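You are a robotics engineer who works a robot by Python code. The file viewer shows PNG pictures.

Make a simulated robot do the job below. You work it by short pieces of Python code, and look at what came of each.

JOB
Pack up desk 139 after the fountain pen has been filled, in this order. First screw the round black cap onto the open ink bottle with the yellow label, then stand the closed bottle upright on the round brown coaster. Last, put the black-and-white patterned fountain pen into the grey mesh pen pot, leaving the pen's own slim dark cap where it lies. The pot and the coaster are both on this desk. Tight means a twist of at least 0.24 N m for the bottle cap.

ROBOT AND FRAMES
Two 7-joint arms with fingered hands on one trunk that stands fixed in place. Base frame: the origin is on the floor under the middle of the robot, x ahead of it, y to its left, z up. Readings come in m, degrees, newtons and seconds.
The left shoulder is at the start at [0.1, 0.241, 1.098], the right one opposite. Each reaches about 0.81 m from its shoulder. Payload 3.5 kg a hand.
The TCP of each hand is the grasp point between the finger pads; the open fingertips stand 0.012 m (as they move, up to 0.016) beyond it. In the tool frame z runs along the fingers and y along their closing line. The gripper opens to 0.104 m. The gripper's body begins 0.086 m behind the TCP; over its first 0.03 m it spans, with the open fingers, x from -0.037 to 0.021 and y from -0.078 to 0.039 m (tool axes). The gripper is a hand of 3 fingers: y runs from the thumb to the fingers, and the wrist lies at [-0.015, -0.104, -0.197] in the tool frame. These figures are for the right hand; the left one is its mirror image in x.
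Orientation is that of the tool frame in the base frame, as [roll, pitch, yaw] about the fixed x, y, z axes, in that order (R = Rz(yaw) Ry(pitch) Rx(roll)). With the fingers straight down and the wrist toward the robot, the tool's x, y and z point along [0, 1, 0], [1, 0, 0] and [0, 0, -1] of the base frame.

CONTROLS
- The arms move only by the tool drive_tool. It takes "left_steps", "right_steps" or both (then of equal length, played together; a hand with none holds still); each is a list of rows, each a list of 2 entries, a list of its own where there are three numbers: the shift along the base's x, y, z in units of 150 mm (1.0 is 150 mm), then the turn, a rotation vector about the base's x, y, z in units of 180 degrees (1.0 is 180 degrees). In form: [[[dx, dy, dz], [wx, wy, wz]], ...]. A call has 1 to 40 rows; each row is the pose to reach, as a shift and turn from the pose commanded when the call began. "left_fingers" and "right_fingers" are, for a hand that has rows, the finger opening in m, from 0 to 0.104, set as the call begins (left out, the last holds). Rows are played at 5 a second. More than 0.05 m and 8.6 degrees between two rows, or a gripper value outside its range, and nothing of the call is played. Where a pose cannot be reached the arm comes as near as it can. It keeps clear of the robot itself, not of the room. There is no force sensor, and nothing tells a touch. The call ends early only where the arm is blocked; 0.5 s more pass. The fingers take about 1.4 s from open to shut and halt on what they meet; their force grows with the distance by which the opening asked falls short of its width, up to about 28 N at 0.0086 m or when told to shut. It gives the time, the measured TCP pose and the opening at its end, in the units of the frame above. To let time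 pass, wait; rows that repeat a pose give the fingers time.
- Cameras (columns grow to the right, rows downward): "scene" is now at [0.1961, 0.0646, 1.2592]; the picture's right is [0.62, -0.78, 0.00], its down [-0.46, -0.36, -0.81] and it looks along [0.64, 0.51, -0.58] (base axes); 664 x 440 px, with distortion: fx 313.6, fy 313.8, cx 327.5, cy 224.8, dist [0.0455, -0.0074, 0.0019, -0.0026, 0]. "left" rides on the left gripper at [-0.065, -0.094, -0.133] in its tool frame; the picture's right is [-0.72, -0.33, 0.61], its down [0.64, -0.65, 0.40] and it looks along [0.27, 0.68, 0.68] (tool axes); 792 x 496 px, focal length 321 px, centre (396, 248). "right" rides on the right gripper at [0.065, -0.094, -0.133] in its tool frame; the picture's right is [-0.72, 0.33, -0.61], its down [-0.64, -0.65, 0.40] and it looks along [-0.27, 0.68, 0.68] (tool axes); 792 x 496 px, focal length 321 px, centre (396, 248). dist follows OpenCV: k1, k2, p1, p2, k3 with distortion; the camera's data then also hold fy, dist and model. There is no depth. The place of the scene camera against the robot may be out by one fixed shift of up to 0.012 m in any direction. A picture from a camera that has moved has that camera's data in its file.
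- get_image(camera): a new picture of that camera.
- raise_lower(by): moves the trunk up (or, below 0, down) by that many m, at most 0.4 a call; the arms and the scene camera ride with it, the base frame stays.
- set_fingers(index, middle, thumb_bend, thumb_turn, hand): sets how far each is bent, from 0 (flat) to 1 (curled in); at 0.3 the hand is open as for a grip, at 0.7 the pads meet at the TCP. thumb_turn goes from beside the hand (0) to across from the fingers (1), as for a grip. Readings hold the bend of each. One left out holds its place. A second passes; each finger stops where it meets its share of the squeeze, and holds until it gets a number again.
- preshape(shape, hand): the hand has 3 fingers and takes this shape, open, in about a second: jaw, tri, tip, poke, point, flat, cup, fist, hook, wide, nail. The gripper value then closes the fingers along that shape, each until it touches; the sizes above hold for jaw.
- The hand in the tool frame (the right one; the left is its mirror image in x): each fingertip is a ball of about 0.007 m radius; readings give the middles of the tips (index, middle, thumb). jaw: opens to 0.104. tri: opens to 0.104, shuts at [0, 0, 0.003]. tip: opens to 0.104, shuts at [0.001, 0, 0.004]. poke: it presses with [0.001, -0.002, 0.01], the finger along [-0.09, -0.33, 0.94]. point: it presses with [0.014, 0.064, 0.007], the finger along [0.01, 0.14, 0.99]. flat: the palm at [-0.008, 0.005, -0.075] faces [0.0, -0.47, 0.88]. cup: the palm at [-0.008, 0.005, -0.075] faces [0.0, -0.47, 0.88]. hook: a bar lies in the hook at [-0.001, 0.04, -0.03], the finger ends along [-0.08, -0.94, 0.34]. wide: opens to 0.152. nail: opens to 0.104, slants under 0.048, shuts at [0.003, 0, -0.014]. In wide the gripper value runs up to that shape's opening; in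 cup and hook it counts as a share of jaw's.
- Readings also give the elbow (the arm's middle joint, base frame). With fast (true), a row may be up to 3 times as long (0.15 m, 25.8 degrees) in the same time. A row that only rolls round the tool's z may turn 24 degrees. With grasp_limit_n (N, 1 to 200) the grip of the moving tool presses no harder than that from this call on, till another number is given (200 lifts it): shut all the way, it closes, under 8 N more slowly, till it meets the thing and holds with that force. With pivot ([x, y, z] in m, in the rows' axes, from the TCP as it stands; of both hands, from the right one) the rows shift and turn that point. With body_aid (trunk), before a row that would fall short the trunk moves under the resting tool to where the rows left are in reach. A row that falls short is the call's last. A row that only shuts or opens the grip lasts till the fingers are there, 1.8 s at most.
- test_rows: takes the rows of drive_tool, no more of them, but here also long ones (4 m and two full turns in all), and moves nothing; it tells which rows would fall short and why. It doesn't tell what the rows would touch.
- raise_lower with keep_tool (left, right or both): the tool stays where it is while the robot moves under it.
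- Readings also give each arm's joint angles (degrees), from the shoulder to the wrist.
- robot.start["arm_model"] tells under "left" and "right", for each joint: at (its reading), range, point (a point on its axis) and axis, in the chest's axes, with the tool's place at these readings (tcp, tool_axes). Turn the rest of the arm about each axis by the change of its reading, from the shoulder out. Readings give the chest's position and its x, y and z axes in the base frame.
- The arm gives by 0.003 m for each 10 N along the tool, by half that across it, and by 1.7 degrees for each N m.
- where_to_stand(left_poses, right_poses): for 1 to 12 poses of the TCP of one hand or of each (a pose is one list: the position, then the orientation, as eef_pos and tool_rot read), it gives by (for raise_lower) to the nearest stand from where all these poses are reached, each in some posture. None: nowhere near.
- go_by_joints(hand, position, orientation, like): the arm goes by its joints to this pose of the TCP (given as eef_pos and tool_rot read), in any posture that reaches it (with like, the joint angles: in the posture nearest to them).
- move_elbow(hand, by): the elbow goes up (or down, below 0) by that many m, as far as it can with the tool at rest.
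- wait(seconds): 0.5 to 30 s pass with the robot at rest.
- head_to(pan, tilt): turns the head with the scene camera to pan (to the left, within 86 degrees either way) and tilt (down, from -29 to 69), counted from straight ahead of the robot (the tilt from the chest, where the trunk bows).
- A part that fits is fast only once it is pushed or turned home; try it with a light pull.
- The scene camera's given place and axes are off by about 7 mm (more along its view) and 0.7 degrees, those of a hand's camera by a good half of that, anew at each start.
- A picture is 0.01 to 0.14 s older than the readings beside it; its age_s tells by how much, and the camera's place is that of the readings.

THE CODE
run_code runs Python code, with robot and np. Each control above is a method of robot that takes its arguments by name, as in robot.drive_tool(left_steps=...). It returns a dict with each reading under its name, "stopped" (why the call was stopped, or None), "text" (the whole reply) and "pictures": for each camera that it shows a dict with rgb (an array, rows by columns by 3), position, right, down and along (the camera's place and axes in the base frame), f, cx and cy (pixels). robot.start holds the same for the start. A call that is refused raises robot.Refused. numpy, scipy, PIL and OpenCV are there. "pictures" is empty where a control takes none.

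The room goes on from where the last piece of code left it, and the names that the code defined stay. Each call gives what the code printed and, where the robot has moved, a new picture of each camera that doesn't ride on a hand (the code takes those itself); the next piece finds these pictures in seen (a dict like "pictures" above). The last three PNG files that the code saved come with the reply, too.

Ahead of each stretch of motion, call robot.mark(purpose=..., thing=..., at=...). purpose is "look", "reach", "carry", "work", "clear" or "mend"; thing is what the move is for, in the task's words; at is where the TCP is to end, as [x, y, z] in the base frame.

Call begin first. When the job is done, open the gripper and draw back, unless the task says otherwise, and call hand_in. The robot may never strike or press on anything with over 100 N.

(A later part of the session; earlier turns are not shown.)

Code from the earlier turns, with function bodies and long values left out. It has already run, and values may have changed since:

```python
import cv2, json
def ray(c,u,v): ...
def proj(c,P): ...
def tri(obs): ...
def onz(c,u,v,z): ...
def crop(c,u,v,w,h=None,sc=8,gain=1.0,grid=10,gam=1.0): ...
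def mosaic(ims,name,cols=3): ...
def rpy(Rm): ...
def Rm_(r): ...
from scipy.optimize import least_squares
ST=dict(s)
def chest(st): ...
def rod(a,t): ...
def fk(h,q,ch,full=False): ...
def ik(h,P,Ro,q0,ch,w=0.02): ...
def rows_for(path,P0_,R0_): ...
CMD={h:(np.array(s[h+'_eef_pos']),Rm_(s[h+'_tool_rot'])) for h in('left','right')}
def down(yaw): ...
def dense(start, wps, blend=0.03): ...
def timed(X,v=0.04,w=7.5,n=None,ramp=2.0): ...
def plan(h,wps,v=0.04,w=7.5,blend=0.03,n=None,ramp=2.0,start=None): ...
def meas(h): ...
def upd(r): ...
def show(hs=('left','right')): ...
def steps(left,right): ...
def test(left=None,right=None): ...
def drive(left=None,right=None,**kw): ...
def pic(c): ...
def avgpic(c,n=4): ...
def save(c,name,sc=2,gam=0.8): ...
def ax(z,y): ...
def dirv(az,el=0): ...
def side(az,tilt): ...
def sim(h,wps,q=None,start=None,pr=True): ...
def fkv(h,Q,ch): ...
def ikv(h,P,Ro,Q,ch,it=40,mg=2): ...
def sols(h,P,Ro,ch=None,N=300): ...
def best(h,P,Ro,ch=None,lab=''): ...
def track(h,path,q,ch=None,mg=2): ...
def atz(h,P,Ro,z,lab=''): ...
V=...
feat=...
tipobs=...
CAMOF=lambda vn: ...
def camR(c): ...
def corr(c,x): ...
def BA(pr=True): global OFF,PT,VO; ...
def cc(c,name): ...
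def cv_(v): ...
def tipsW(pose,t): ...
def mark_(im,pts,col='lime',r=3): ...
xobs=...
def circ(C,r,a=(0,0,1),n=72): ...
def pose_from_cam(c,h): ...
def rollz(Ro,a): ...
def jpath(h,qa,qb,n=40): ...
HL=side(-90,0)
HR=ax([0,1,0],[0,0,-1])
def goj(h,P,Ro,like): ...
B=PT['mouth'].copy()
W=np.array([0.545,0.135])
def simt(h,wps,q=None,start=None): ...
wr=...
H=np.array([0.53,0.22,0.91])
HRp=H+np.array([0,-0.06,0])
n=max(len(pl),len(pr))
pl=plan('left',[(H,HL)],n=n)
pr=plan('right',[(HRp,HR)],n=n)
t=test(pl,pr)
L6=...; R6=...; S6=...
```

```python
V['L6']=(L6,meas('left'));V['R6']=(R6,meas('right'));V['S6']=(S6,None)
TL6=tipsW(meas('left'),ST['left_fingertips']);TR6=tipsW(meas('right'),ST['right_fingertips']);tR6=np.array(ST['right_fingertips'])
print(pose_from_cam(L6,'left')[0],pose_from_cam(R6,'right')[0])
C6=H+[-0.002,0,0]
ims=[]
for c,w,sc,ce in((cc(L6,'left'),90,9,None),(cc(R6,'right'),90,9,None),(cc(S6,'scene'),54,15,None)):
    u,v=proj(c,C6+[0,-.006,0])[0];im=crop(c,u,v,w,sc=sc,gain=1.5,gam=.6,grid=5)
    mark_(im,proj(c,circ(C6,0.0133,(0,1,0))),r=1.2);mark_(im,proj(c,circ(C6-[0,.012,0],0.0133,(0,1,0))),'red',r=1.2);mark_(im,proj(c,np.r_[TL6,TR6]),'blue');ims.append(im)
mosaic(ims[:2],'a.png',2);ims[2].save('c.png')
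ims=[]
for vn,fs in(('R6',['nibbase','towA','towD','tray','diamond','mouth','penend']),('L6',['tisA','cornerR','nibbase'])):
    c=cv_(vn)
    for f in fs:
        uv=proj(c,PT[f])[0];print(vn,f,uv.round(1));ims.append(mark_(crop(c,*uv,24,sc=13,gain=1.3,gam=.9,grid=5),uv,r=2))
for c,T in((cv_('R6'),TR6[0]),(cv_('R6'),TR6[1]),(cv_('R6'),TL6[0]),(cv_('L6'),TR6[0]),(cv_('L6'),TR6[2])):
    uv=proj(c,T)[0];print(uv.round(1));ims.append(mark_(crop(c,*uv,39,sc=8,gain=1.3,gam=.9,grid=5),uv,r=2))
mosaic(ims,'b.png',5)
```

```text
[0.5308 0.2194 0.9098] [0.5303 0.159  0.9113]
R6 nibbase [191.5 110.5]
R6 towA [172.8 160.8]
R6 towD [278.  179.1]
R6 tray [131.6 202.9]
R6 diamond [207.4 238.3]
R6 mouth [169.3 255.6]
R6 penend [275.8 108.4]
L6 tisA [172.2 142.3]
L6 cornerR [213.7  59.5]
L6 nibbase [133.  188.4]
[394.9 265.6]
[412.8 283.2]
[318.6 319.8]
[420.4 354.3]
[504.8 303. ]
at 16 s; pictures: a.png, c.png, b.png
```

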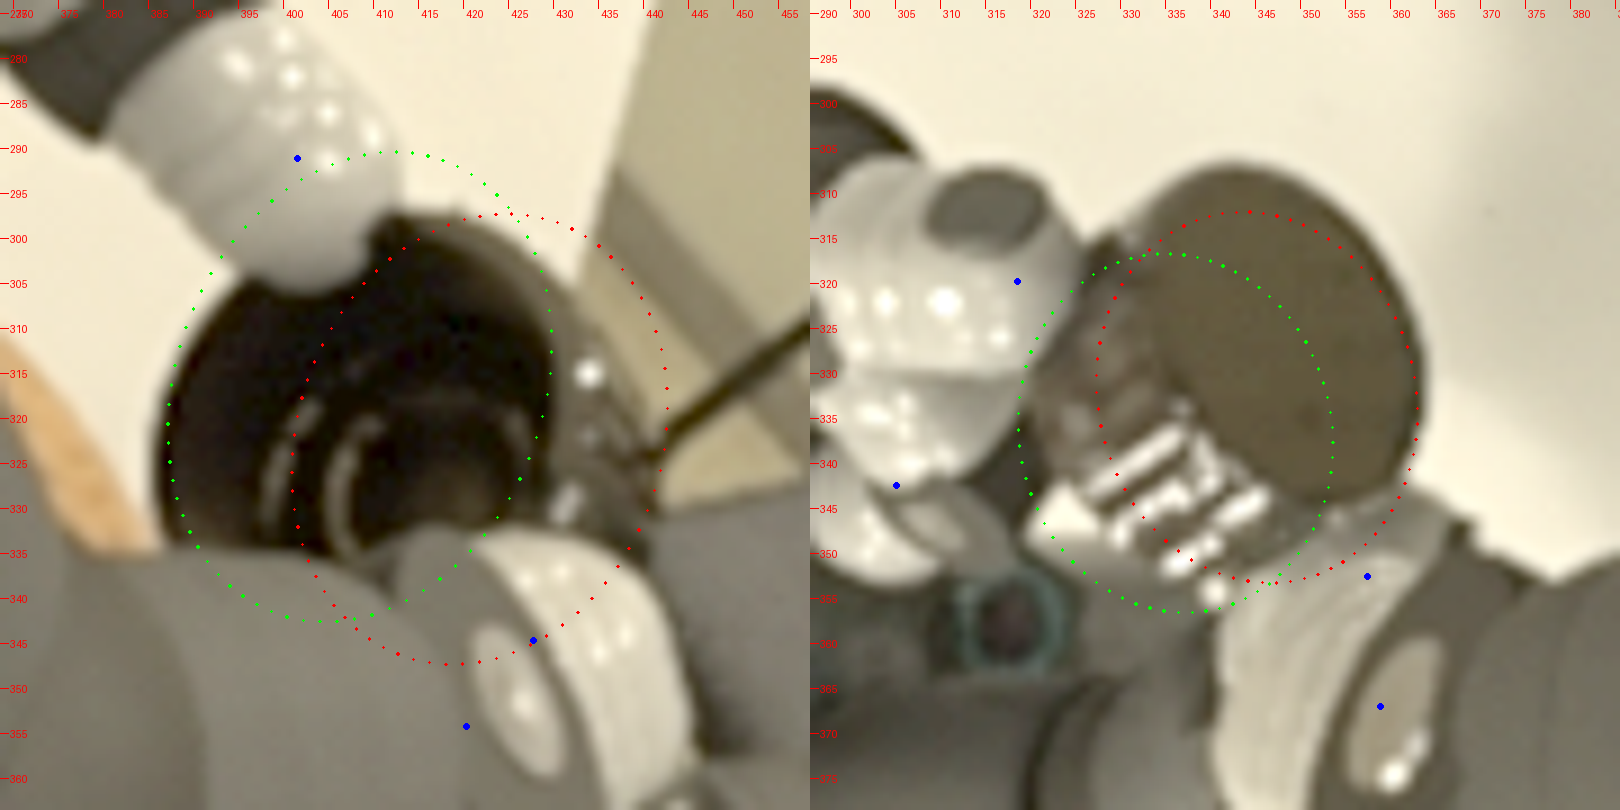

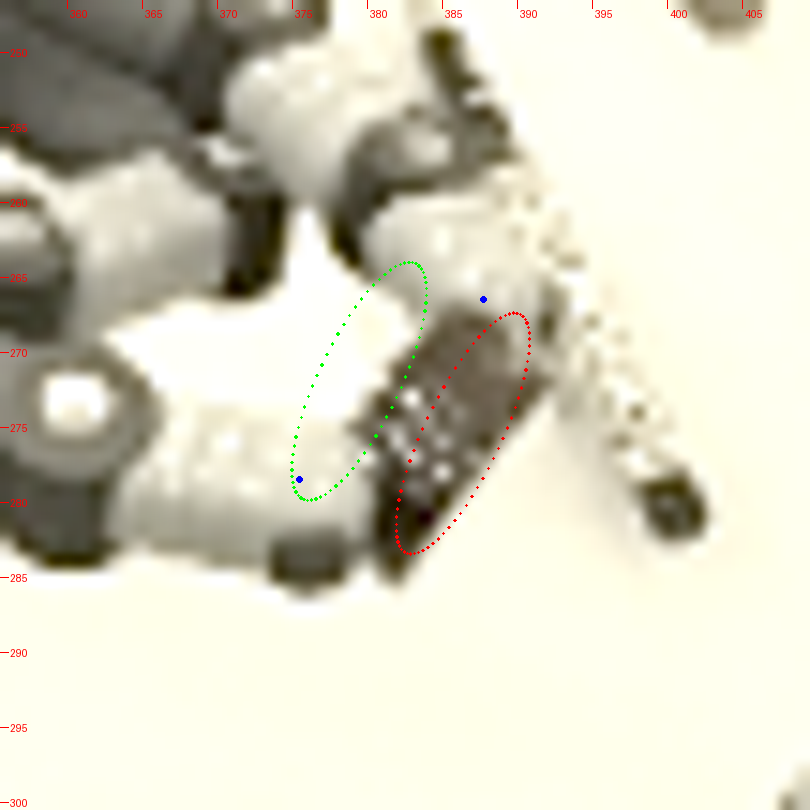

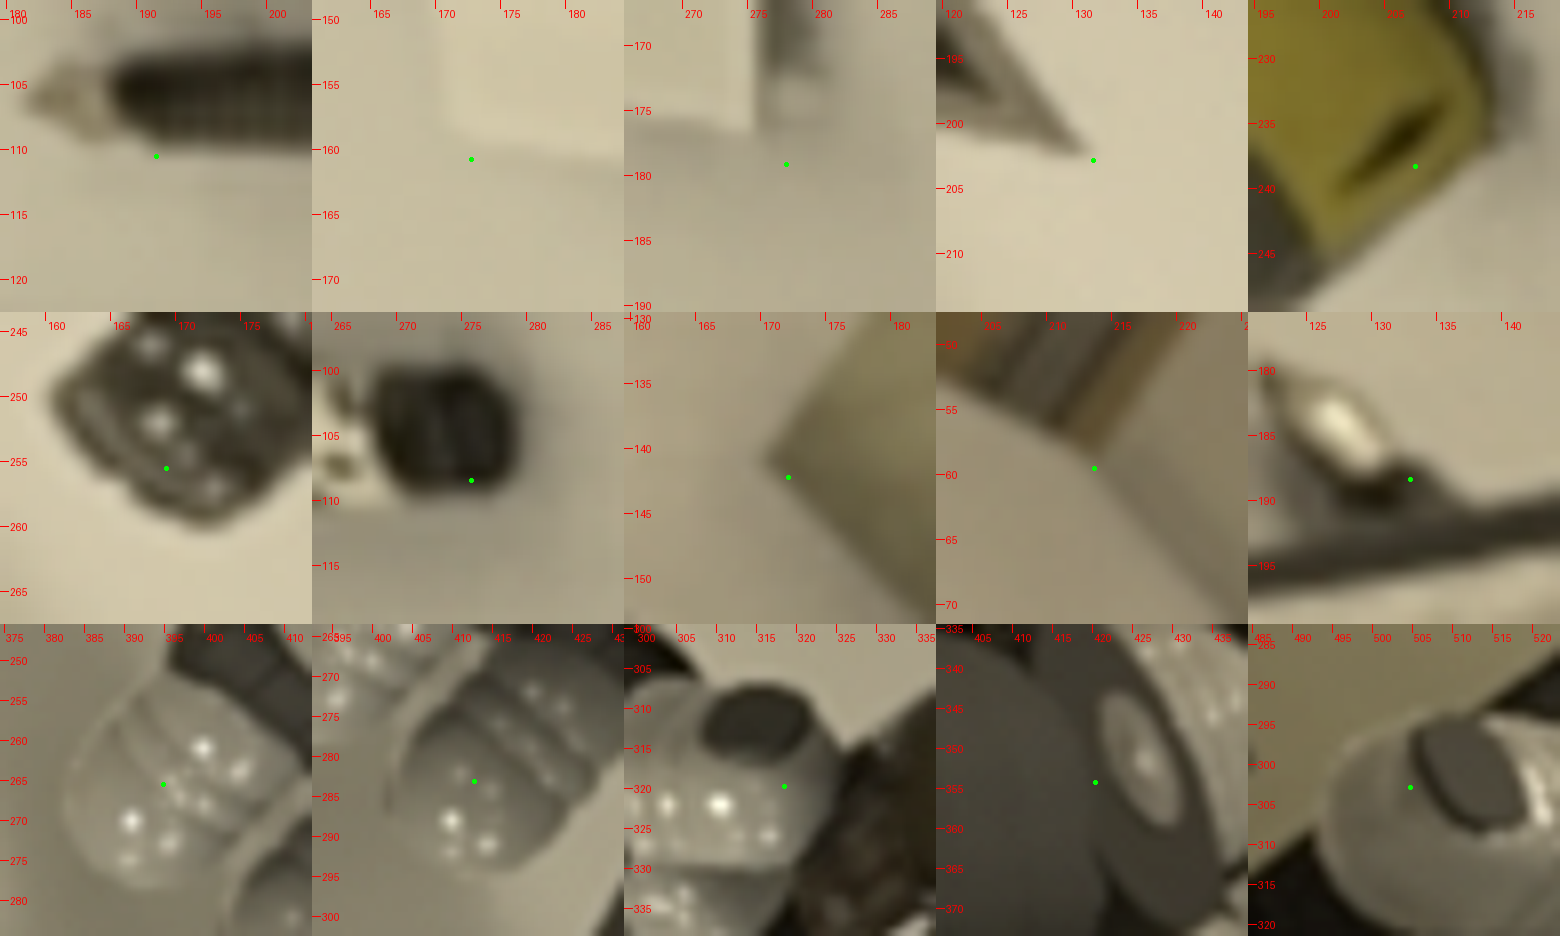

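```python
for f,uv in dict(nibbase=(188.3,106),towA=(170.8,159),towD=(275.8,176.9),tray=(131.8,202.8),diamond=(206.2,236.2),mouth=(167.3,254.3),penend=(275.5,104.6)).items(): feat[f]['R6']=uv
for f,uv in dict(tisA=(170,141),cornerR=(213.8,59.3),nibbase=(131.5,188.5)).items(): feat[f]['L6']=uv
tipobs+=[('right',tR6[0],(393.3,267.3)),('right',tR6[1],(412.5,283.5))]
xobs+=[('R6',TL6[0],(314.5,319.5),2.),('L6',TR6[2],(505.5,308),2.5)]
BA()
def fitcap(obs,C0,a0,r=0.0133,h=0.012,rt=0.0128,prior=0.3):
    # obs: (cam, 'rim'|'top'|'sil', points); C0 rim centre, a0 from rim to closed top
    a0=np.array(a0,float);e1=np.cross(a0,[0.3,0.5,0.81]);e1/=np.linalg.norm(e1);e2=np.cross(a0,e1)
    def un(x): a=a0+x[3]*e1+x[4]*e2;return C0+x[:3],a/np.linalg.norm(a)
    def res(x):
        Cc,a=un(x);out=[]
        for c,k,pts in obs:
            rim=proj(c,circ(Cc,r,a,90)).astype(np.float32);top=proj(c,circ(Cc+h*a,rt,a,90)).astype(np.float32)
            poly={'rim':rim,'top':top}.get(k)
            if poly is None: poly=cv2.convexHull(np.r_[rim,top])[:,0]
            out+=[cv2.pointPolygonTest(poly,(float(u),float(v)),True) for u,v in pts]
        return np.r_[out,x[3:]/prior,x[:3]/0.02]
    rr=least_squares(res,np.full(5,1e-9),jac=lambda x:np.array([(res(x+d)-res(x-d))/(2*np.abs(d).sum()) for d in np.diag([1e-4]*3+[5e-3]*2)]).T,loss='soft_l1',x_scale=[.001]*3+[.05]*2)
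    print('rms',np.sqrt(np.mean(rr.fun**2)).round(2));return un(rr.x)
def drawcap(c,Cc,a,w=90,sc=9,extra=None,gain=1.5,gam=.6):
    u,v=proj(c,Cc+0.006*a)[0];im=crop(c,u,v,w,sc=sc,gain=gain,gam=gam,grid=5)
    mark_(im,proj(c,circ(Cc,0.0133,a)),r=1.2);mark_(im,proj(c,circ(Cc+.012*a,0.0128,a)),'red',r=1.2)
    if extra is not None: mark_(im,proj(c,extra),'blue')
    return im
obs=[(cv_('R6'),'top',[(341,306.5),(350,308.5),(357,314),(362,323),(364,332),(362,341),(355,345),(347,343),(340,337),(334,328),(332,319),(334,311)]),
(cv_('R6'),'rim',[(326,315.5),(319.8,332),(319.5,342),(323,350)]),
(cv_('L6'),'rim',[(385,325),(386.5,316),(390,308.5),(394,304),(410,296.8),(385.5,332)]),
(cv_('L6'),'sil',[(419,297),(426,301),(433,307),(438,314),(441,322),(441,329)])]
C6,a6=fitcap(obs,H+[-.002,0,0],(0,-1,0));print(C6,a6,C6-H,np.degrees(np.arccos(-a6[1])))
mosaic([drawcap(cv_('L6'),C6,a6,70,8,np.r_[TL6,TR6]),drawcap(cv_('R6'),C6,a6,70,8,np.r_[TL6,TR6]),drawcap(cv_('S6'),C6,a6,40,14,np.r_[TL6,TR6],1.0,.8)],'a.png')
```

```text
scene [ 1.8311  2.6188 13.2386] [-0.3609  0.3123 -0.0044] sd [1.5639 1.3796 1.1926]
left [-0.6267  0.7032  8.6508] [-0.3088 -0.1897 -0.0282] sd [0.6093 0.5859 0.8126]
right [1.2151 0.9102 0.8107] [ 0.2542 -0.0606 -0.1535] sd [0.6661 0.6979 1.7004]
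nibbase [0.7509 0.3191 0.757 ] sd [1.1 0.7 1. ]
towA [0.7538 0.4109 0.7601] sd [1.3 0.9 1.2]
towD [0.6438 0.3093 0.7604] sd [0.8 0.7 0.9]
tray [0.8023 0.5926 0.7511] sd [1.7 1.6 1.4]
diamond [0.6768 0.4988 0.7681] sd [1.1 1.  1.2]
tisA [0.8833 0.3029 0.7507] sd [2.3 0.8 1.7]
petal [1.4912 1.9594 1.1462] sd [20.9 30.5  3.7]
caprim [0.5675 0.5073 0.7631] sd [1.1 1.2 2.1]
mouth [0.6934 0.5118 0.815 ] sd [1.4 1.1 1.2]
coaster [0.6712 0.0425 0.7566] sd [3.5 2.  4.2]
tisB [0.7572 0.1462 0.8277] sd [3.5 1.3 3.2]
penend [0.6796 0.24   0.7558] sd [1.2 1.1 1.7]
cornerR [1.3429 0.2807 0.7521] sd [12.8  2.1  5.1]
cost 32.436283498497566 {('coaster', 'S'): [-1.3, -0.2], ('coaster', 'R0'): [1.5, 0.5], ('penend', 'R6'): [-0.9, 0.0], ('cornerR', 'S'): [-1.1, -0.3], ('cornerR', 'L0'): [0.9, -0.0], ('cornerR', 'R0'): [1.3, 0.5], ('tip', 0): [0.1, 2.2], ('tip', 5): [-0.9, -0.8], ('tip', 6): [0.3, -0.9], ('x', 0): [-1.1, 0.7], ('x', 5): [0.7, -1.1], ('x', 8): [1.3, 0.7], ('x', 9): [0.1, -3.4]}
{'L0': [-0.2, -0.1, 0.2], 'R0': [0.2, -0.1, -0.2], 'L2': [0.1, 0.2, -0.6], 'L3': [-0.1, -0.3, 0.5], 'L4': [-0.0, -0.0, -0.0], 'L6': [-0.1, -0.5, -0.0], 'R6': [0.4, 0.4, 0.2]}
rms 1.37
[0.5291 0.2165 0.9084] [-0.0286 -0.9693 -0.2443] [-0.0009 -0.0035 -0.0016] 14.236605023853405
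at 16 s; pictures: a.png
```

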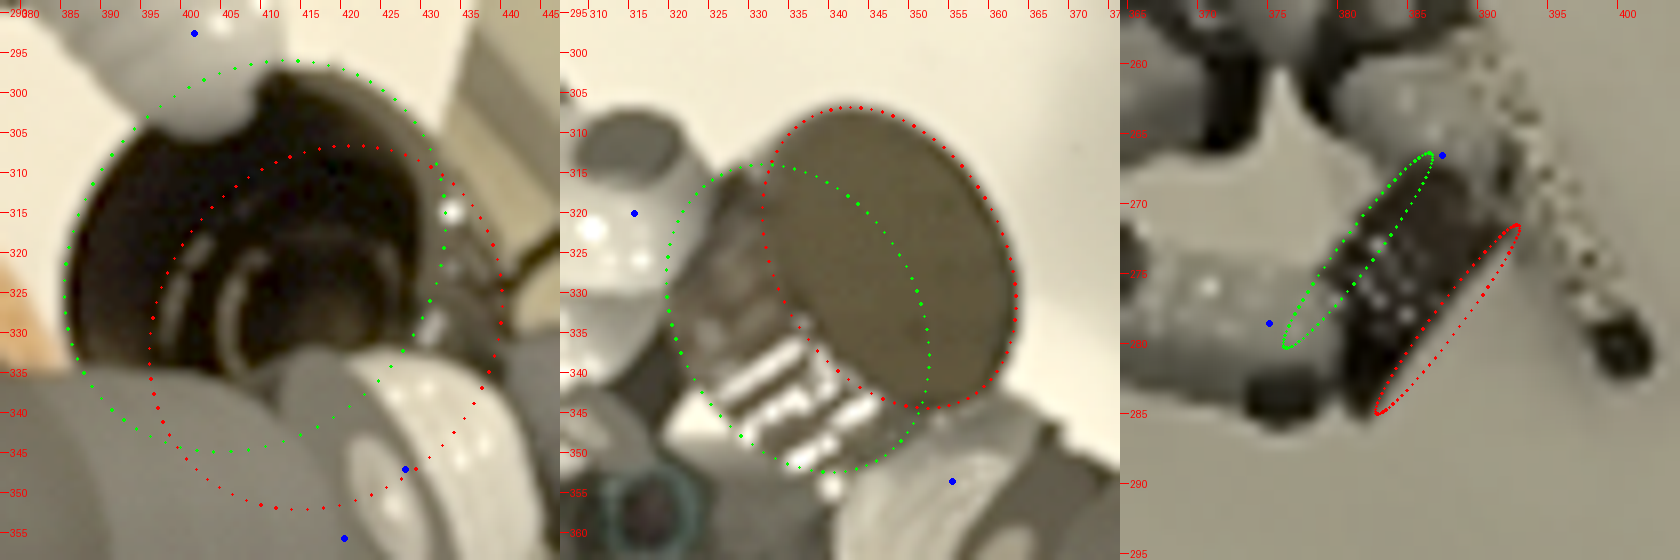

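```python
HR2=ax(-a6,[0,0,-1])
top=C6+0.012*a6
PR=top+HR2@np.array([0.0017,-0.001,0.0018])
errR=(pose_from_cam(R6,'right')[0]+meas('right')[0])/2-CMD['right'][0];print('track err',errR)
PRc=PR-0.6*errR
pr=plan('right',[(PRc-0.022*HR2[:,2],HR2),(PRc,HR2)],v=0.018,w=5,blend=0.012)
t=test(right=pr);print(len(pr))
if 'every row is in reach' in t['text']:
    robot.mark(purpose='reach',thing='round black cap',at=PRc.tolist())
    drive(right=pr,right_fingers=0.044);show(['left'])
    L7=avgpic('left',2);R7=avgpic('right',2);S7=avgpic('scene',2)
    T=np.r_[tipsW(meas('left'),ST['left_fingertips']),tipsW(meas('right'),ST['right_fingertips'])]
    mosaic([drawcap(cc(L7,'left'),C6,a6,140,4,T),drawcap(cc(R7,'right'),C6,a6,140,4,T),drawcap(cc(S7,'scene'),C6,a6,70,8,T,1.0,.8)],'a.png')
    Pm,Rm=pose_from_cam(R7,'right');print('cap top in right tool',(top-Pm)@Rm,(top-meas('right')[0])@meas('right')[1])
```

```text
track err [ 0.0005 -0.0015  0.0015]
every row is in reach
right fingertips at the last pose, as now bent (base frame): [[0.536, 0.219, 0.876], [0.519, 0.219, 0.876], [0.529, 0.202, 0.939]]
6
t 18.0 stopped None chest [0.082, 0.0008, 1.1033]
right [0.5282, 0.207, 0.9061] [-76.0, -0.1, -1.7] w 0.0442 err mm [-2.  -0.3  0.1] deg [-0.14 -0.1  -0.01]
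   q [73.1, 7.3, -73.8, 77.4, -82.1, 35.4, -43.7] elbow [0.3653, -0.25, 0.9537] tips [[0.0061, 0.0295, 0.0041], [-0.0104, 0.0295, 0.0038], [0.0004, -0.0294, 0.0027]]
t 18.0 stopped None chest [0.082, 0.0008, 1.1033]
left [0.5307, 0.2202, 0.9105] [-86.8, 89.9, -176.8] w 0.0219 err mm [0.7 0.2 0.5] deg [-0.01  0.1  -0.  ]
   q [-61.0, 123.9, 21.7, 98.3, 71.8, 57.2, 102.3] elbow [0.2783, 0.4827, 1.1221] tips [[-0.0002, 0.0155, 0.0041], [0.0091, -0.0015, -0.0595], [-0.0006, -0.0199, 0.0033]]
cap top in right tool [-0.0002  0.0001 -0.0015] [ 0.0006  0.0001 -0.0022]
at 18 s; pictures: scene, a.png
```

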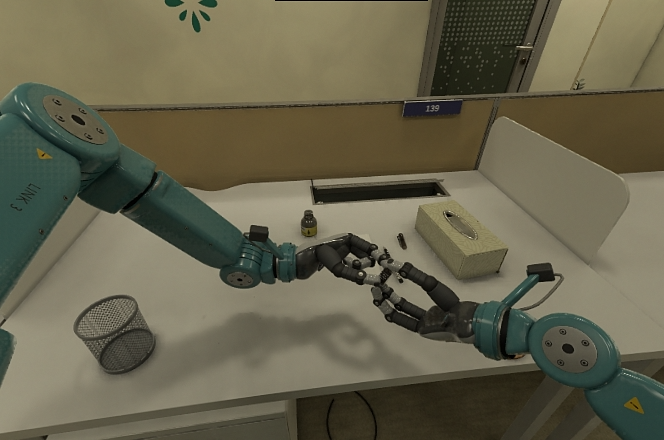

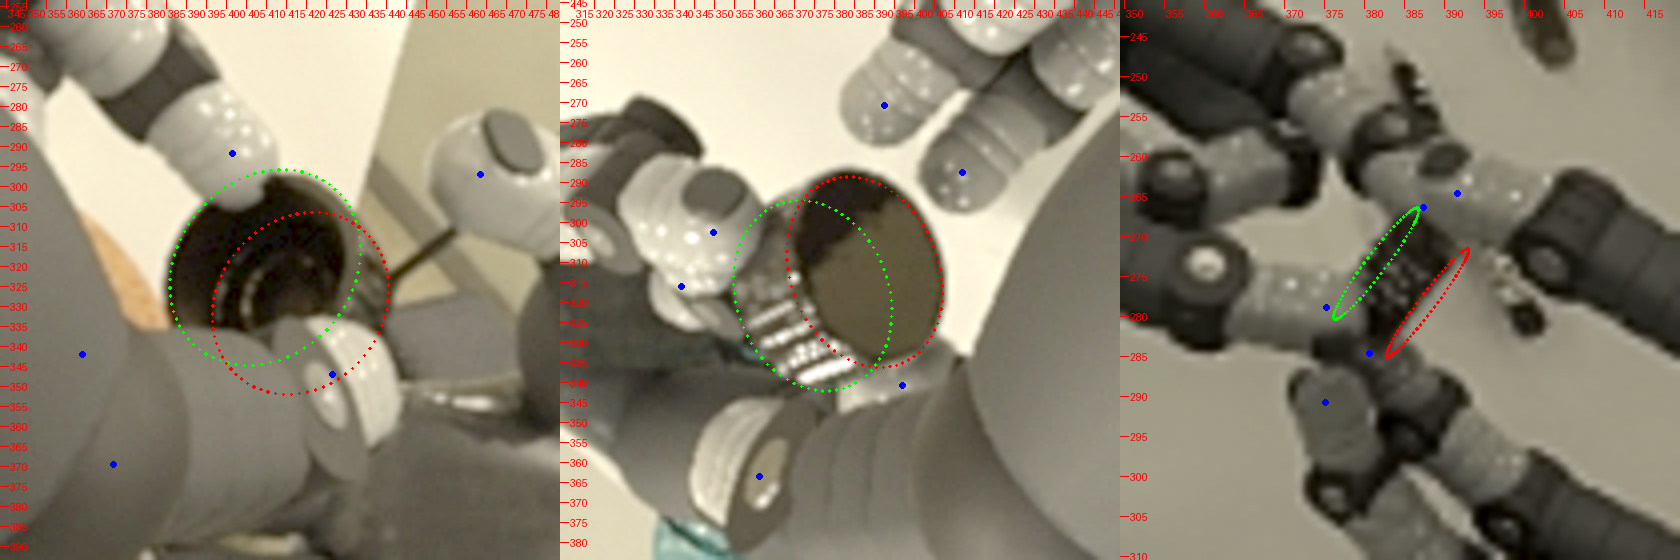

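```python
P2=CMD['right'][0]+HR2@np.array([0.0015,0,0.001])
drive(right=[(P2,HR2)]*4,right_fingers=0.0,grasp_limit_n=7);show(['left'])
L8=avgpic('left',2);R8=avgpic('right',2);S8=avgpic('scene',2)
T=np.r_[tipsW(meas('left'),ST['left_fingertips']),tipsW(meas('right'),ST['right_fingertips'])]
mosaic([drawcap(cc(L8,'left'),C6,a6,112,5,T),drawcap(cc(R8,'right'),C6,a6,112,5,T),drawcap(cc(S8,'scene'),C6,a6,56,10,T,1.0,.8)],'a.png')
```

```text
t 19.3 stopped None chest [0.082, 0.0007, 1.1033]
right [0.5307, 0.2081, 0.906] [-76.1, -0.1, -1.7] w 0.0234 err mm [-1.1 -0.1 -0.2] deg [-0.24 -0.09 -0.01]
   q [73.1, 6.9, -73.7, 76.8, -81.8, 35.6, -44.1] elbow [0.3668, -0.2523, 0.9552] tips [[0.0062, 0.0171, 0.0041], [-0.0107, 0.0172, 0.0046], [-0.0006, -0.0201, 0.003]]
t 19.3 stopped None chest [0.082, 0.0007, 1.1033]
left [0.5307, 0.2201, 0.9106] [-86.8, 89.9, -176.8] w 0.0218 err mm [0.7 0.1 0.6] deg [-0.01  0.1  -0.  ]
   q [-61.0, 123.9, 21.7, 98.3, 71.8, 57.2, 102.3] elbow [0.2761, 0.4844, 1.1233] tips [[-0.0002, 0.0155, 0.0041], [0.0091, -0.0015, -0.0595], [-0.0006, -0.0199, 0.0033]]
at 19 s; pictures: scene, a.png
```

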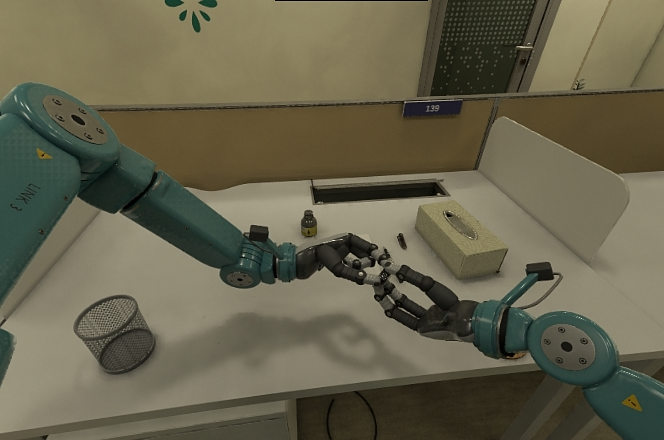

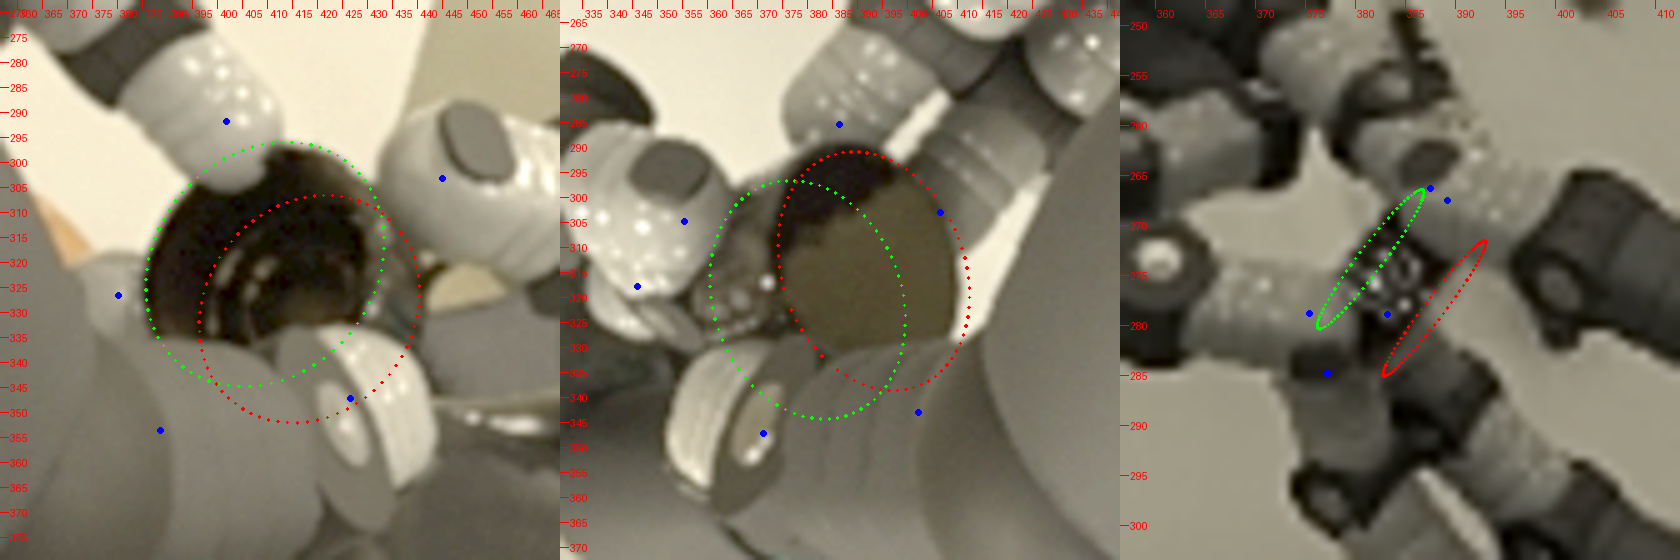

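```python
Pq=H+np.array([0.01,0.07,0])
robot.mark(purpose='clear',thing='round black cap',at=Pq.tolist())
pl=[CMD['left']]*2+plan('left',[(Pq,HL)],v=0.03)
drive(pl,left_fingers=0.05);show(['right'])
L9=avgpic('left',3);R9=avgpic('right',3);S9=avgpic('scene',3);V['L9']=(L9,meas('left'));V['R9']=(R9,meas('right'));pR9=meas('right')
T9=tipsW(meas('right'),ST['right_fingertips'])
mosaic([drawcap(cc(L9,'left'),C6,a6,70,8,T9),drawcap(cc(R9,'right'),C6,a6,80,7,T9),drawcap(cc(S9,'scene'),C6,a6,40,14,T9,1.0,.8)],'a.png');save(L9,'left.png')
```

```text
t 22.1 stopped None chest [0.082, 0.0007, 1.1033]
left [0.5398, 0.29, 0.9096] [-86.8, 89.9, -176.8] w 0.0495 err mm [-0.2 -0.  -0.4] deg [-0.01  0.1  -0.  ]
   q [-60.5, 122.1, 17.5, 86.0, 64.1, 65.7, 114.6] elbow [0.2687, 0.4928, 1.1226] tips [[0.0002, 0.0319, 0.0042], [0.0092, -0.0026, -0.0475], [-0.0001, -0.0337, 0.0023]]
t 22.1 stopped None chest [0.082, 0.0007, 1.1033]
right [0.5308, 0.2082, 0.9062] [-76.1, -0.1, -1.8] w 0.0224 err mm [-1.  0. -0.] deg [-0.24 -0.09 -0.11]
   q [73.1, 6.9, -73.7, 76.8, -81.8, 35.6, -44.1] elbow [0.3668, -0.2523, 0.9552] tips [[0.0064, 0.016, 0.0043], [-0.0116, 0.0167, 0.0043], [0.0019, -0.02, 0.0033]]
at 22 s; pictures: scene, a.png, left.png
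```

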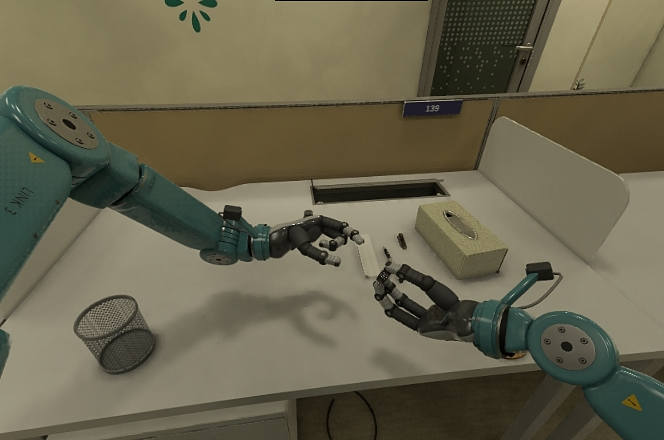

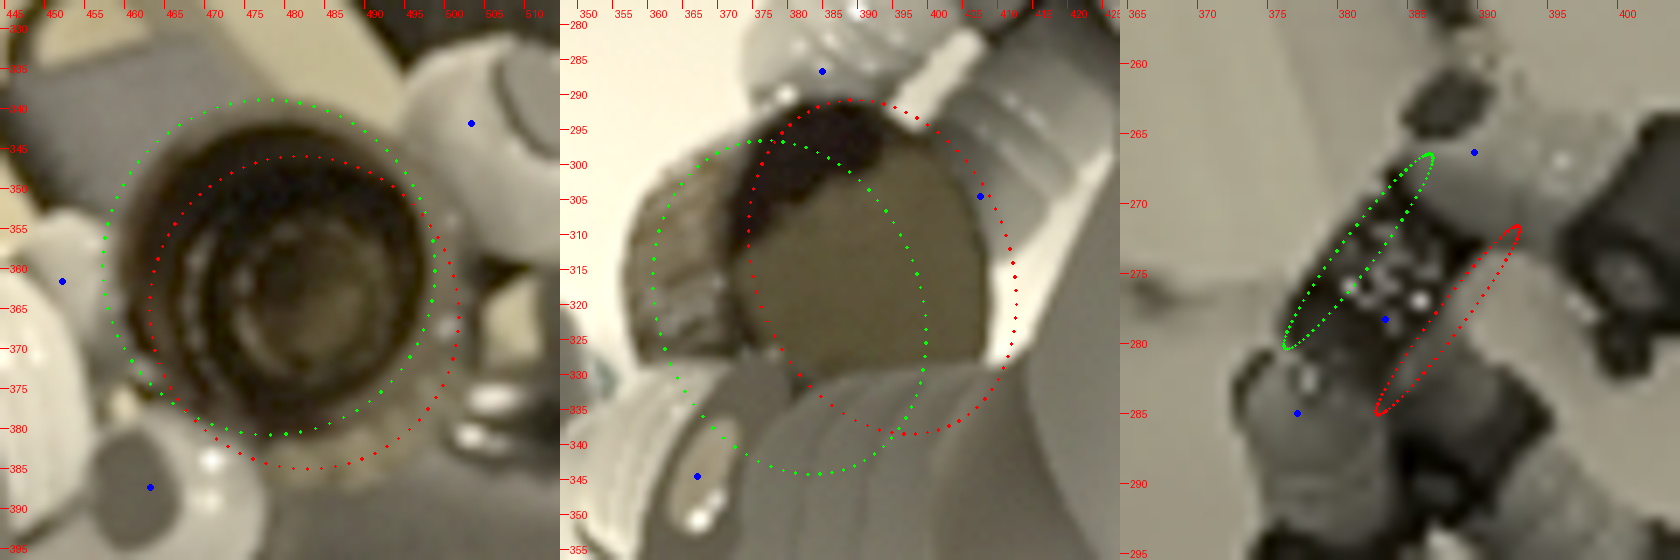

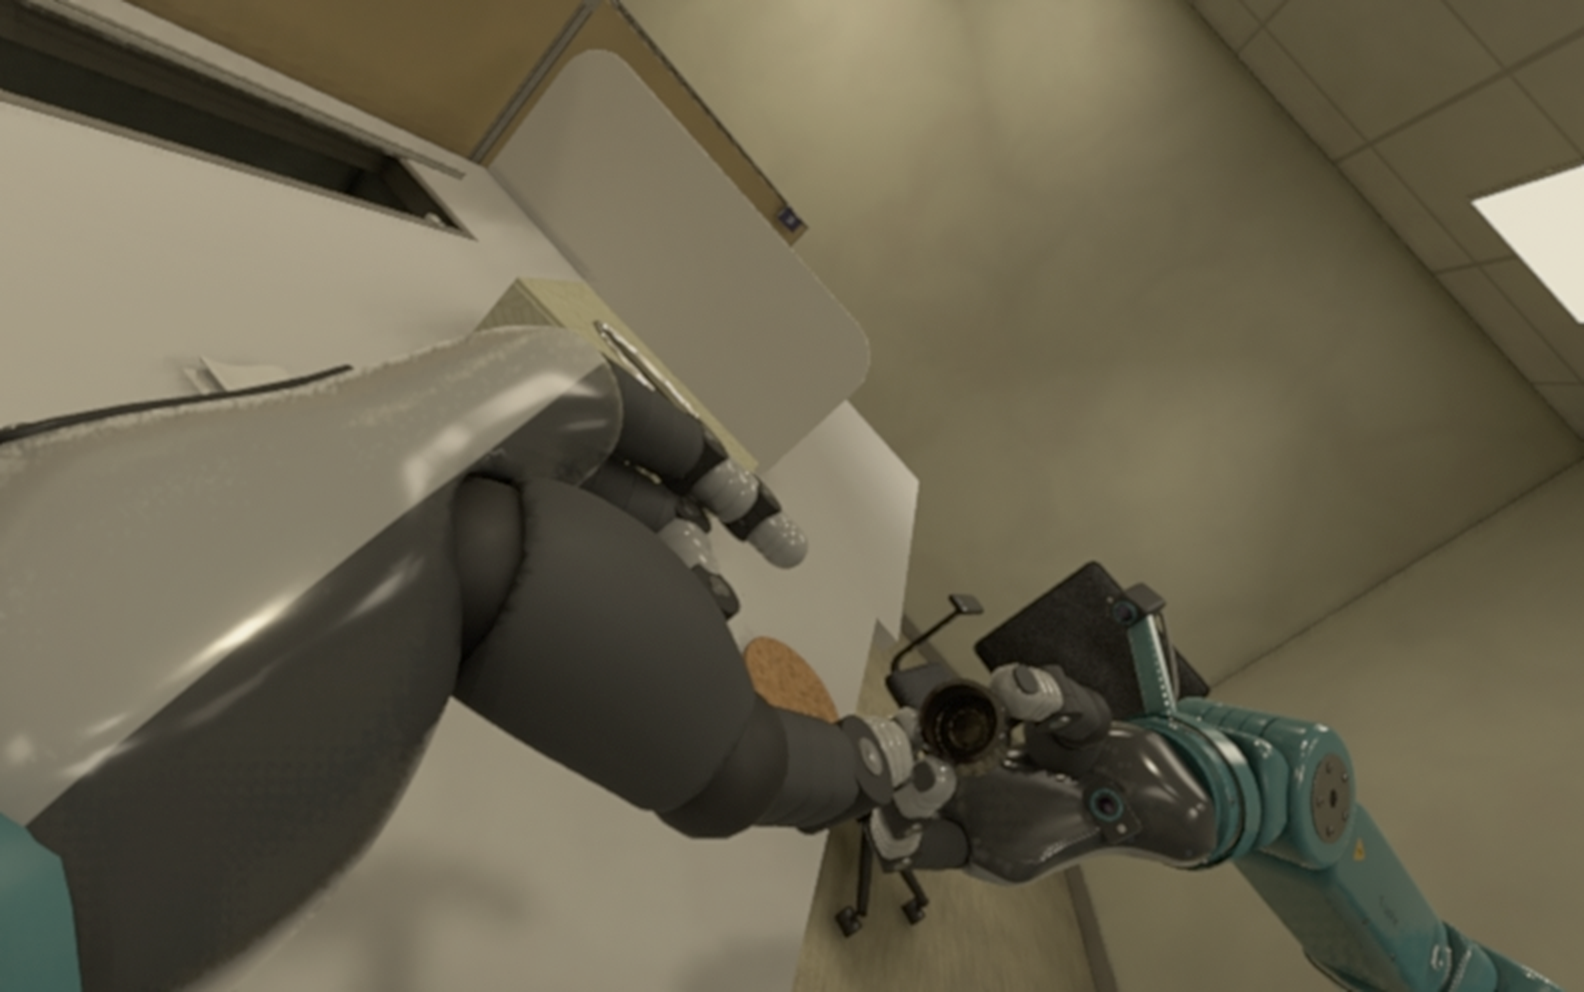

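```python
obs=[(cc(R9,'right'),'top',[(387,290.7),(378,294),(373,302),(371,311),(372,322),(398,294.5),(404,302),(408,312),(409.5,323)]),
(cc(R9,'right'),'rim',[(366,298),(360,304),(356.5,314),(357.5,324),(371,295.5)]),
(cc(L9,'left'),'rim',[(478,339.5),(465,345),(458,358),(459,370),(468,379),(479,381.3),(492,373),(498.3,359),(493,345)]),
(cc(L9,'left'),'top',[(485,387),(495,382),(501,372)])]
C9,a9=fitcap(obs,C6,a6)
Pm,Rm=pose_from_cam(R9,'right');capT=((C9-Pm)@Rm,a9@Rm);print('rim, axis in right tool',capT)
mosaic([drawcap(cc(L9,'left'),C9,a9,70,8,T9),drawcap(cc(R9,'right'),C9,a9,80,7,T9),drawcap(cc(S9,'scene'),C9,a9,40,14,T9,1.0,.8)],'a.png')
B=PT['mouth'].copy();ZD=0.7505
for az,tl in((-35,25),(-45,25),(-35,30)):
    Rb=side(az,tl);Pg=np.r_[B[:2],ZD+0.024];Pp=Pg-0.075*Rb[:,2]+[0,0,0.02]
    for z in(1.0,1.04,1.08): atz('left',Pp,Rb,z,'pre %d %d'%(az,tl))
    for z in(1.0,1.04): atz('left',Pg,Rb,z,'grasp')
```

```text
rms 2.17
rim, axis in right tool (array([-0.0032,  0.0004,  0.0092]), array([-0.0034,  0.0012, -1.    ]))
pre -35 25 1.0 [  45.   72.  -54.   71. -101.   -4. -104.] m 63.0 elb [0.18 0.52 1.01] wr [0.43 0.57 0.9 ]
pre -35 25 1.0 [ 39.  71. -45.  71.  53.   1.  99.] m 69.0 elb [0.17 0.52 1.  ] wr [0.43 0.57 0.9 ]
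pre -35 25 1.04 [  63.   75.  -79.   71.  -89.  -10. -107.] m 65.0 elb [0.19 0.52 1.03] wr [0.43 0.57 0.9 ]
pre -35 25 1.04 [ 62.  74. -77.  71.  91.  10.  72.] m 69.0 elb [0.19 0.52 1.03] wr [0.43 0.57 0.9 ]
pre -35 25 1.08 [  97.   72. -126.   71.  -79.  -20. -103.] m 21.0 elb [0.21 0.52 1.07] wr [0.43 0.57 0.9 ]
pre -35 25 1.08 [105.  22. 139.  71. 151.  68. 122.] m 8.0 elb [0.37 0.37 1.09] wr [0.43 0.57 0.9 ]
grasp 1.0 [  71.   58.  -94.   54.  -87.  -15. -104.] m 52.0 elb [0.26 0.48 1.  ] wr [0.48 0.53 0.84]
grasp 1.0 [ 71.  58. -95.  54.  94.  15.  76.] m 52.0 elb [0.26 0.48 1.  ] wr [0.48 0.53 0.84]
grasp 1.04 [  91.   53. -137.   54.  -68.  -28.  -96.] m 10.0 elb [0.29 0.47 1.04] wr [0.48 0.53 0.84]
grasp 1.04 [  92.   53. -137.   54.  112.   29.   84.] m 10.0 elb [0.29 0.47 1.04] wr [0.48 0.53 0.84]
pre -45 25 1.0 [ 82.  20. 107.  53.  -6. -77. -32.] m 38.0 elb [0.35 0.37 0.99] wr [0.44 0.62 0.9 ]
pre -45 25 1.0 [ 59.  68. -68.  53.   7.  22. 148.] m 24.0 elb [0.21 0.51 1.01] wr [0.44 0.62 0.9 ]
pre -45 25 1.04 [  88.   67. -117.   53. -129.  -28.  -56.] m 30.0 elb [0.23 0.51 1.05] wr [0.44 0.62 0.9 ]
pre -45 25 1.04 [  80.   68. -104.   53.   40.   26.  129.] m 43.0 elb [0.22 0.51 1.04] wr [0.44 0.62 0.9 ]
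pre -45 25 1.08 [ 101.   63. -145.   53. -107.  -35.  -63.] m 2.0 elb [0.25 0.5  1.07] wr [0.44 0.62 0.9 ]
pre -45 25 1.08 [ 101.   63. -144.   53.   72.   35.  117.] m 3.0 elb [0.25 0.5  1.07] wr [0.44 0.62 0.9 ]
grasp 1.0 [  77.   53. -109.   38. -126.  -28.  -58.] m 36.0 elb [0.28 0.46 1.  ] wr [0.49 0.57 0.84]
grasp 1.0 [  73.   53. -100.   38.   44.   26.  126.] m 36.0 elb [0.28 0.47 0.99] wr [0.49 0.57 0.84]
pre -35 30 1.0 [ 36.  70. -36.  74.  64.  -8.  83.] m 70.0 elb [0.17 0.52 1.  ] wr [0.43 0.57 0.92]
pre -35 30 1.0 [  36.   70.  -35.   74. -116.    9.  -98.] m 48.0 elb [0.17 0.52 1.  ] wr [0.43 0.57 0.92]
pre -35 30 1.04 [  76.   76.  -93.   74.  -58.   -6. -138.] m 34.0 elb [0.19 0.53 1.05] wr [0.43 0.57 0.92]
pre -35 30 1.04 [ 76.  76. -92.  74. 123.   6.  41.] m 41.0 elb [0.19 0.53 1.05] wr [0.43 0.57 0.92]
pre -35 30 1.08 [  93.   75. -115.   74.  -67.  -11. -123.] m 32.0 elb [0.2  0.53 1.07] wr [0.43 0.57 0.92]
pre -35 30 1.08 [  96.   74. -118.   74.  113.   11.   59.] m 29.0 elb [0.2  0.52 1.07] wr [0.43 0.57 0.92]
grasp 1.0 [  75.   60.  -96.   57.  -71.  -10. -122.] m 50.0 elb [0.26 0.49 1.01] wr [0.49 0.53 0.86]
grasp 1.0 [ 72.  60. -92.  57. 110.   9.  55.] m 54.0 elb [0.25 0.49 1.01] wr [0.49 0.53 0.86]
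grasp 1.04 [  84.   58. -114.   57.  -69.  -15. -114.] m 33.0 elb [0.27 0.48 1.03] wr [0.49 0.53 0.86]
grasp 1.04 [  84.   58. -114.   57.  111.   15.   66.] m 33.0 elb [0.27 0.48 1.03] wr [0.49 0.53 0.86]
at 22 s; pictures: a.png
```

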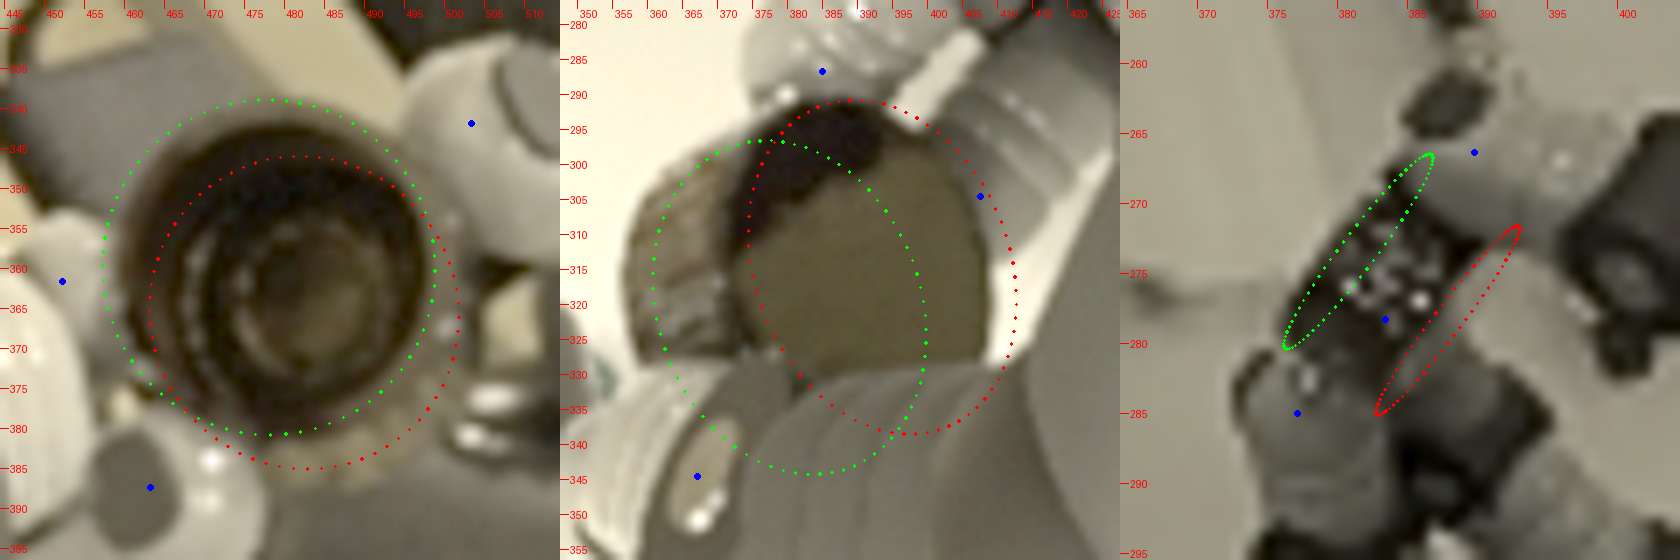

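```python
def gn(res,x,d,it=25,c=1.0):
    d=np.array(d)
    for _ in range(it):
        r=res(x);J=np.array([(res(x+e)-res(x-e))/(2*np.abs(e).sum()) for e in np.diag(d)]).T
        w=1/np.sqrt(np.sqrt(1+(r/c)**2));x=x-np.linalg.lstsq(J*w[:,None],r*w,rcond=None)[0]
    return x,res(x),np.sqrt(np.diag(np.linalg.inv(J.T@J)))
def fitcap(obs,C0,a0,r=0.0133,h=0.012,rt=0.0128,prior=0.3):
    a0=np.array(a0,float);e1=np.cross(a0,[0.3,0.5,0.81]);e1/=np.linalg.norm(e1);e2=np.cross(a0,e1)
    def un(x): a=a0+x[3]*e1+x[4]*e2;return C0+x[:3],a/np.linalg.norm(a)
    def res(x):
        Cc,a=un(x);out=[]
        for c,k,pts in obs:
            rim=proj(c,circ(Cc,r,a,90)).astype(np.float32);top=proj(c,circ(Cc+h*a,rt,a,90)).astype(np.float32)
            poly={'rim':rim,'top':top}.get(k)
            if poly is None: poly=cv2.convexHull(np.r_[rim,top])[:,0]
            out+=[cv2.pointPolygonTest(poly,(float(u),float(v)),True) for u,v in pts]
        return np.r_[out,x[3:]/prior,x[:3]/0.02]
    x,rr,sd=gn(res,np.zeros(5),[1e-4]*3+[5e-3]*2,12);print('rms',np.sqrt(np.mean(rr**2)).round(2),'sd',sd);return un(x)
C9,a9=fitcap(obs,C6,a6)
capT=((C9-Pm)@Rm,a9@Rm);print('rim, axis in right tool',capT)
mosaic([drawcap(cc(L9,'left'),C9,a9,70,8,T9),drawcap(cc(R9,'right'),C9,a9,80,7,T9),drawcap(cc(S9,'scene'),C9,a9,40,14,T9,1.0,.8)],'a.png')
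Rb=side(-35,27);Pg=np.r_[B[:2],ZD+0.024];Pp=Pg-0.075*Rb[:,2]+[0,0,0.025];print(Pp)
Q,e,pts=ikv('left',Pp,Rb,np.array([[78,75,-98,72,105,10,58.]]),chest(ST));qP=Q[0];print(qP,e,pts[0,3])
inf,PP,pp=jpath('left',np.array(ST['left_joint angles']),qP,11);print(inf);print(np.c_[PP,pp[:,3],pp[:,5]].round(2))
```

```text
rms 1.37 sd [0.0003 0.0005 0.0002 0.0279 0.0309]
rim, axis in right tool (array([-0.0028,  0.0007,  0.0109]), array([ 0.0061, -0.0753, -0.9971]))
[0.6387 0.5501 0.8335]
[ 77.7156  75.7139 -96.3092  72.867  102.9369  10.0815  64.136 ] [0.] [0.1924 0.5264 1.0524]
{'len': np.float64(0.56), 'dev': np.float64(0.16), 'rot': np.float64(88.0), 'zmin': np.float64(0.83)}
[[0.54 0.29 0.91 0.27 0.49 1.12 0.44 0.49 0.9 ]
 [0.57 0.37 0.93 0.24 0.51 1.15 0.42 0.54 0.94]
 [0.57 0.45 0.95 0.2  0.52 1.16 0.39 0.59 0.96]
 [0.57 0.53 0.96 0.17 0.53 1.16 0.36 0.62 0.97]
 [0.55 0.59 0.96 0.14 0.54 1.15 0.34 0.64 0.97]
 [0.54 0.63 0.94 0.13 0.54 1.13 0.32 0.65 0.95]
 [0.54 0.64 0.91 0.12 0.54 1.1  0.32 0.64 0.93]
 [0.55 0.64 0.87 0.12 0.54 1.08 0.33 0.63 0.91]
 [0.57 0.62 0.85 0.14 0.54 1.06 0.36 0.61 0.9 ]
 [0.6  0.59 0.83 0.16 0.53 1.05 0.39 0.59 0.9 ]
 [0.64 0.55 0.83 0.19 0.53 1.05 0.43 0.57 0.91]]
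at 22 s; pictures: a.png
```

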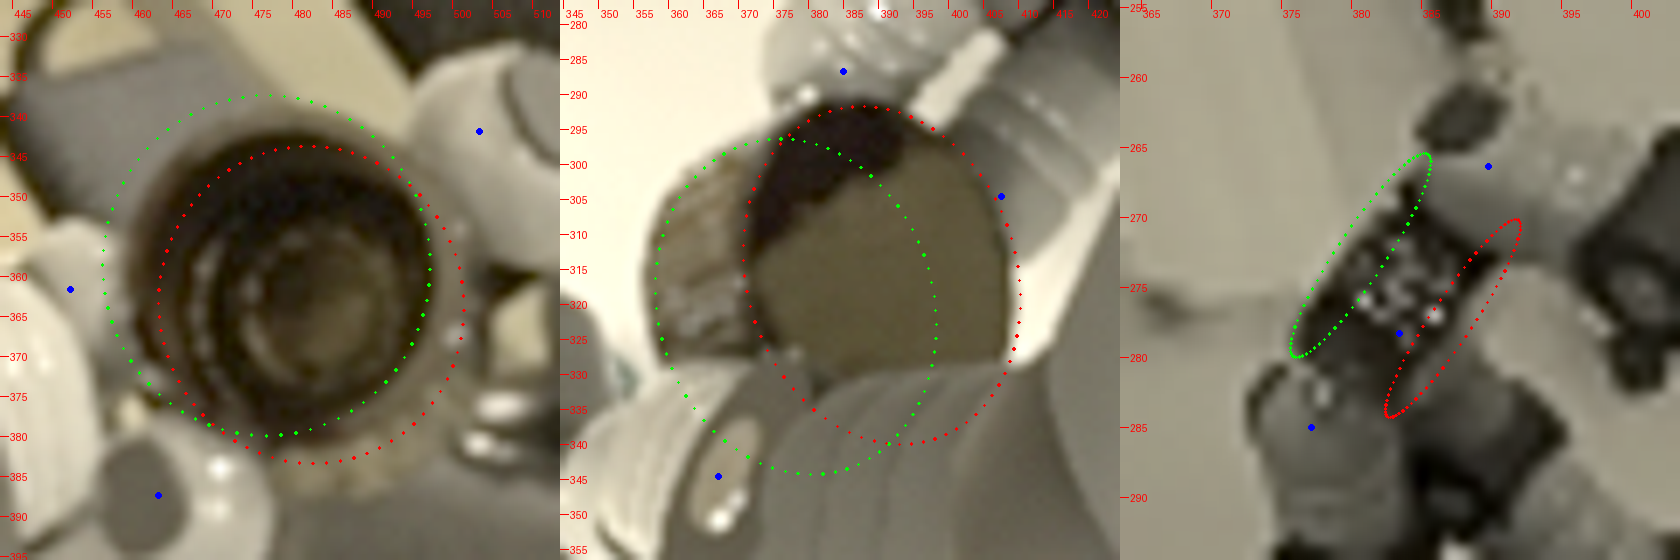

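```python
robot.mark(purpose='reach',thing='ink bottle',at=Pg.tolist())
r=robot.preshape(shape='jaw',hand='left');upd(r)
try:
    goj('left',Pp,Rb,qP);show(['right'])
    L10=avgpic('left');save(L10,'left.png');V['L10']=(L10,meas('left'))
except robot.Refused as ex: print('refused',ex)
```

```text
t 27.7 stopped None chest [0.0821, 0.0007, 1.1033]
left [0.6398, 0.551, 0.8329] [179.4, 63.1, 144.7] w 0.0972 err mm [ 1.1  0.9 -0.6] deg [ 0.16 -0.24  0.23]
   q [70.5, 75.5, -86.8, 72.6, 104.2, 8.5, 60.5] elbow [0.185, 0.525, 1.0426] tips [[-0.0047, 0.0539, 0.0047], [0.0107, 0.0594, 0.0047], [0.0003, -0.0588, 0.0022]]
t 27.7 stopped None chest [0.0821, 0.0007, 1.1033]
right [0.5307, 0.2084, 0.9064] [-76.1, -0.1, -1.7] w 0.0209 err mm [-1.1  0.2  0.2] deg [-0.24 -0.09 -0.01]
   q [73.5, 7.0, -74.3, 76.8, -81.3, 35.2, -44.1] elbow [0.3696, -0.2495, 0.9563] tips [[0.0064, 0.016, 0.0043], [-0.0116, 0.0167, 0.0043], [-0.0002, -0.0208, 0.0035]]
at 29 s; pictures: scene, left.png
```

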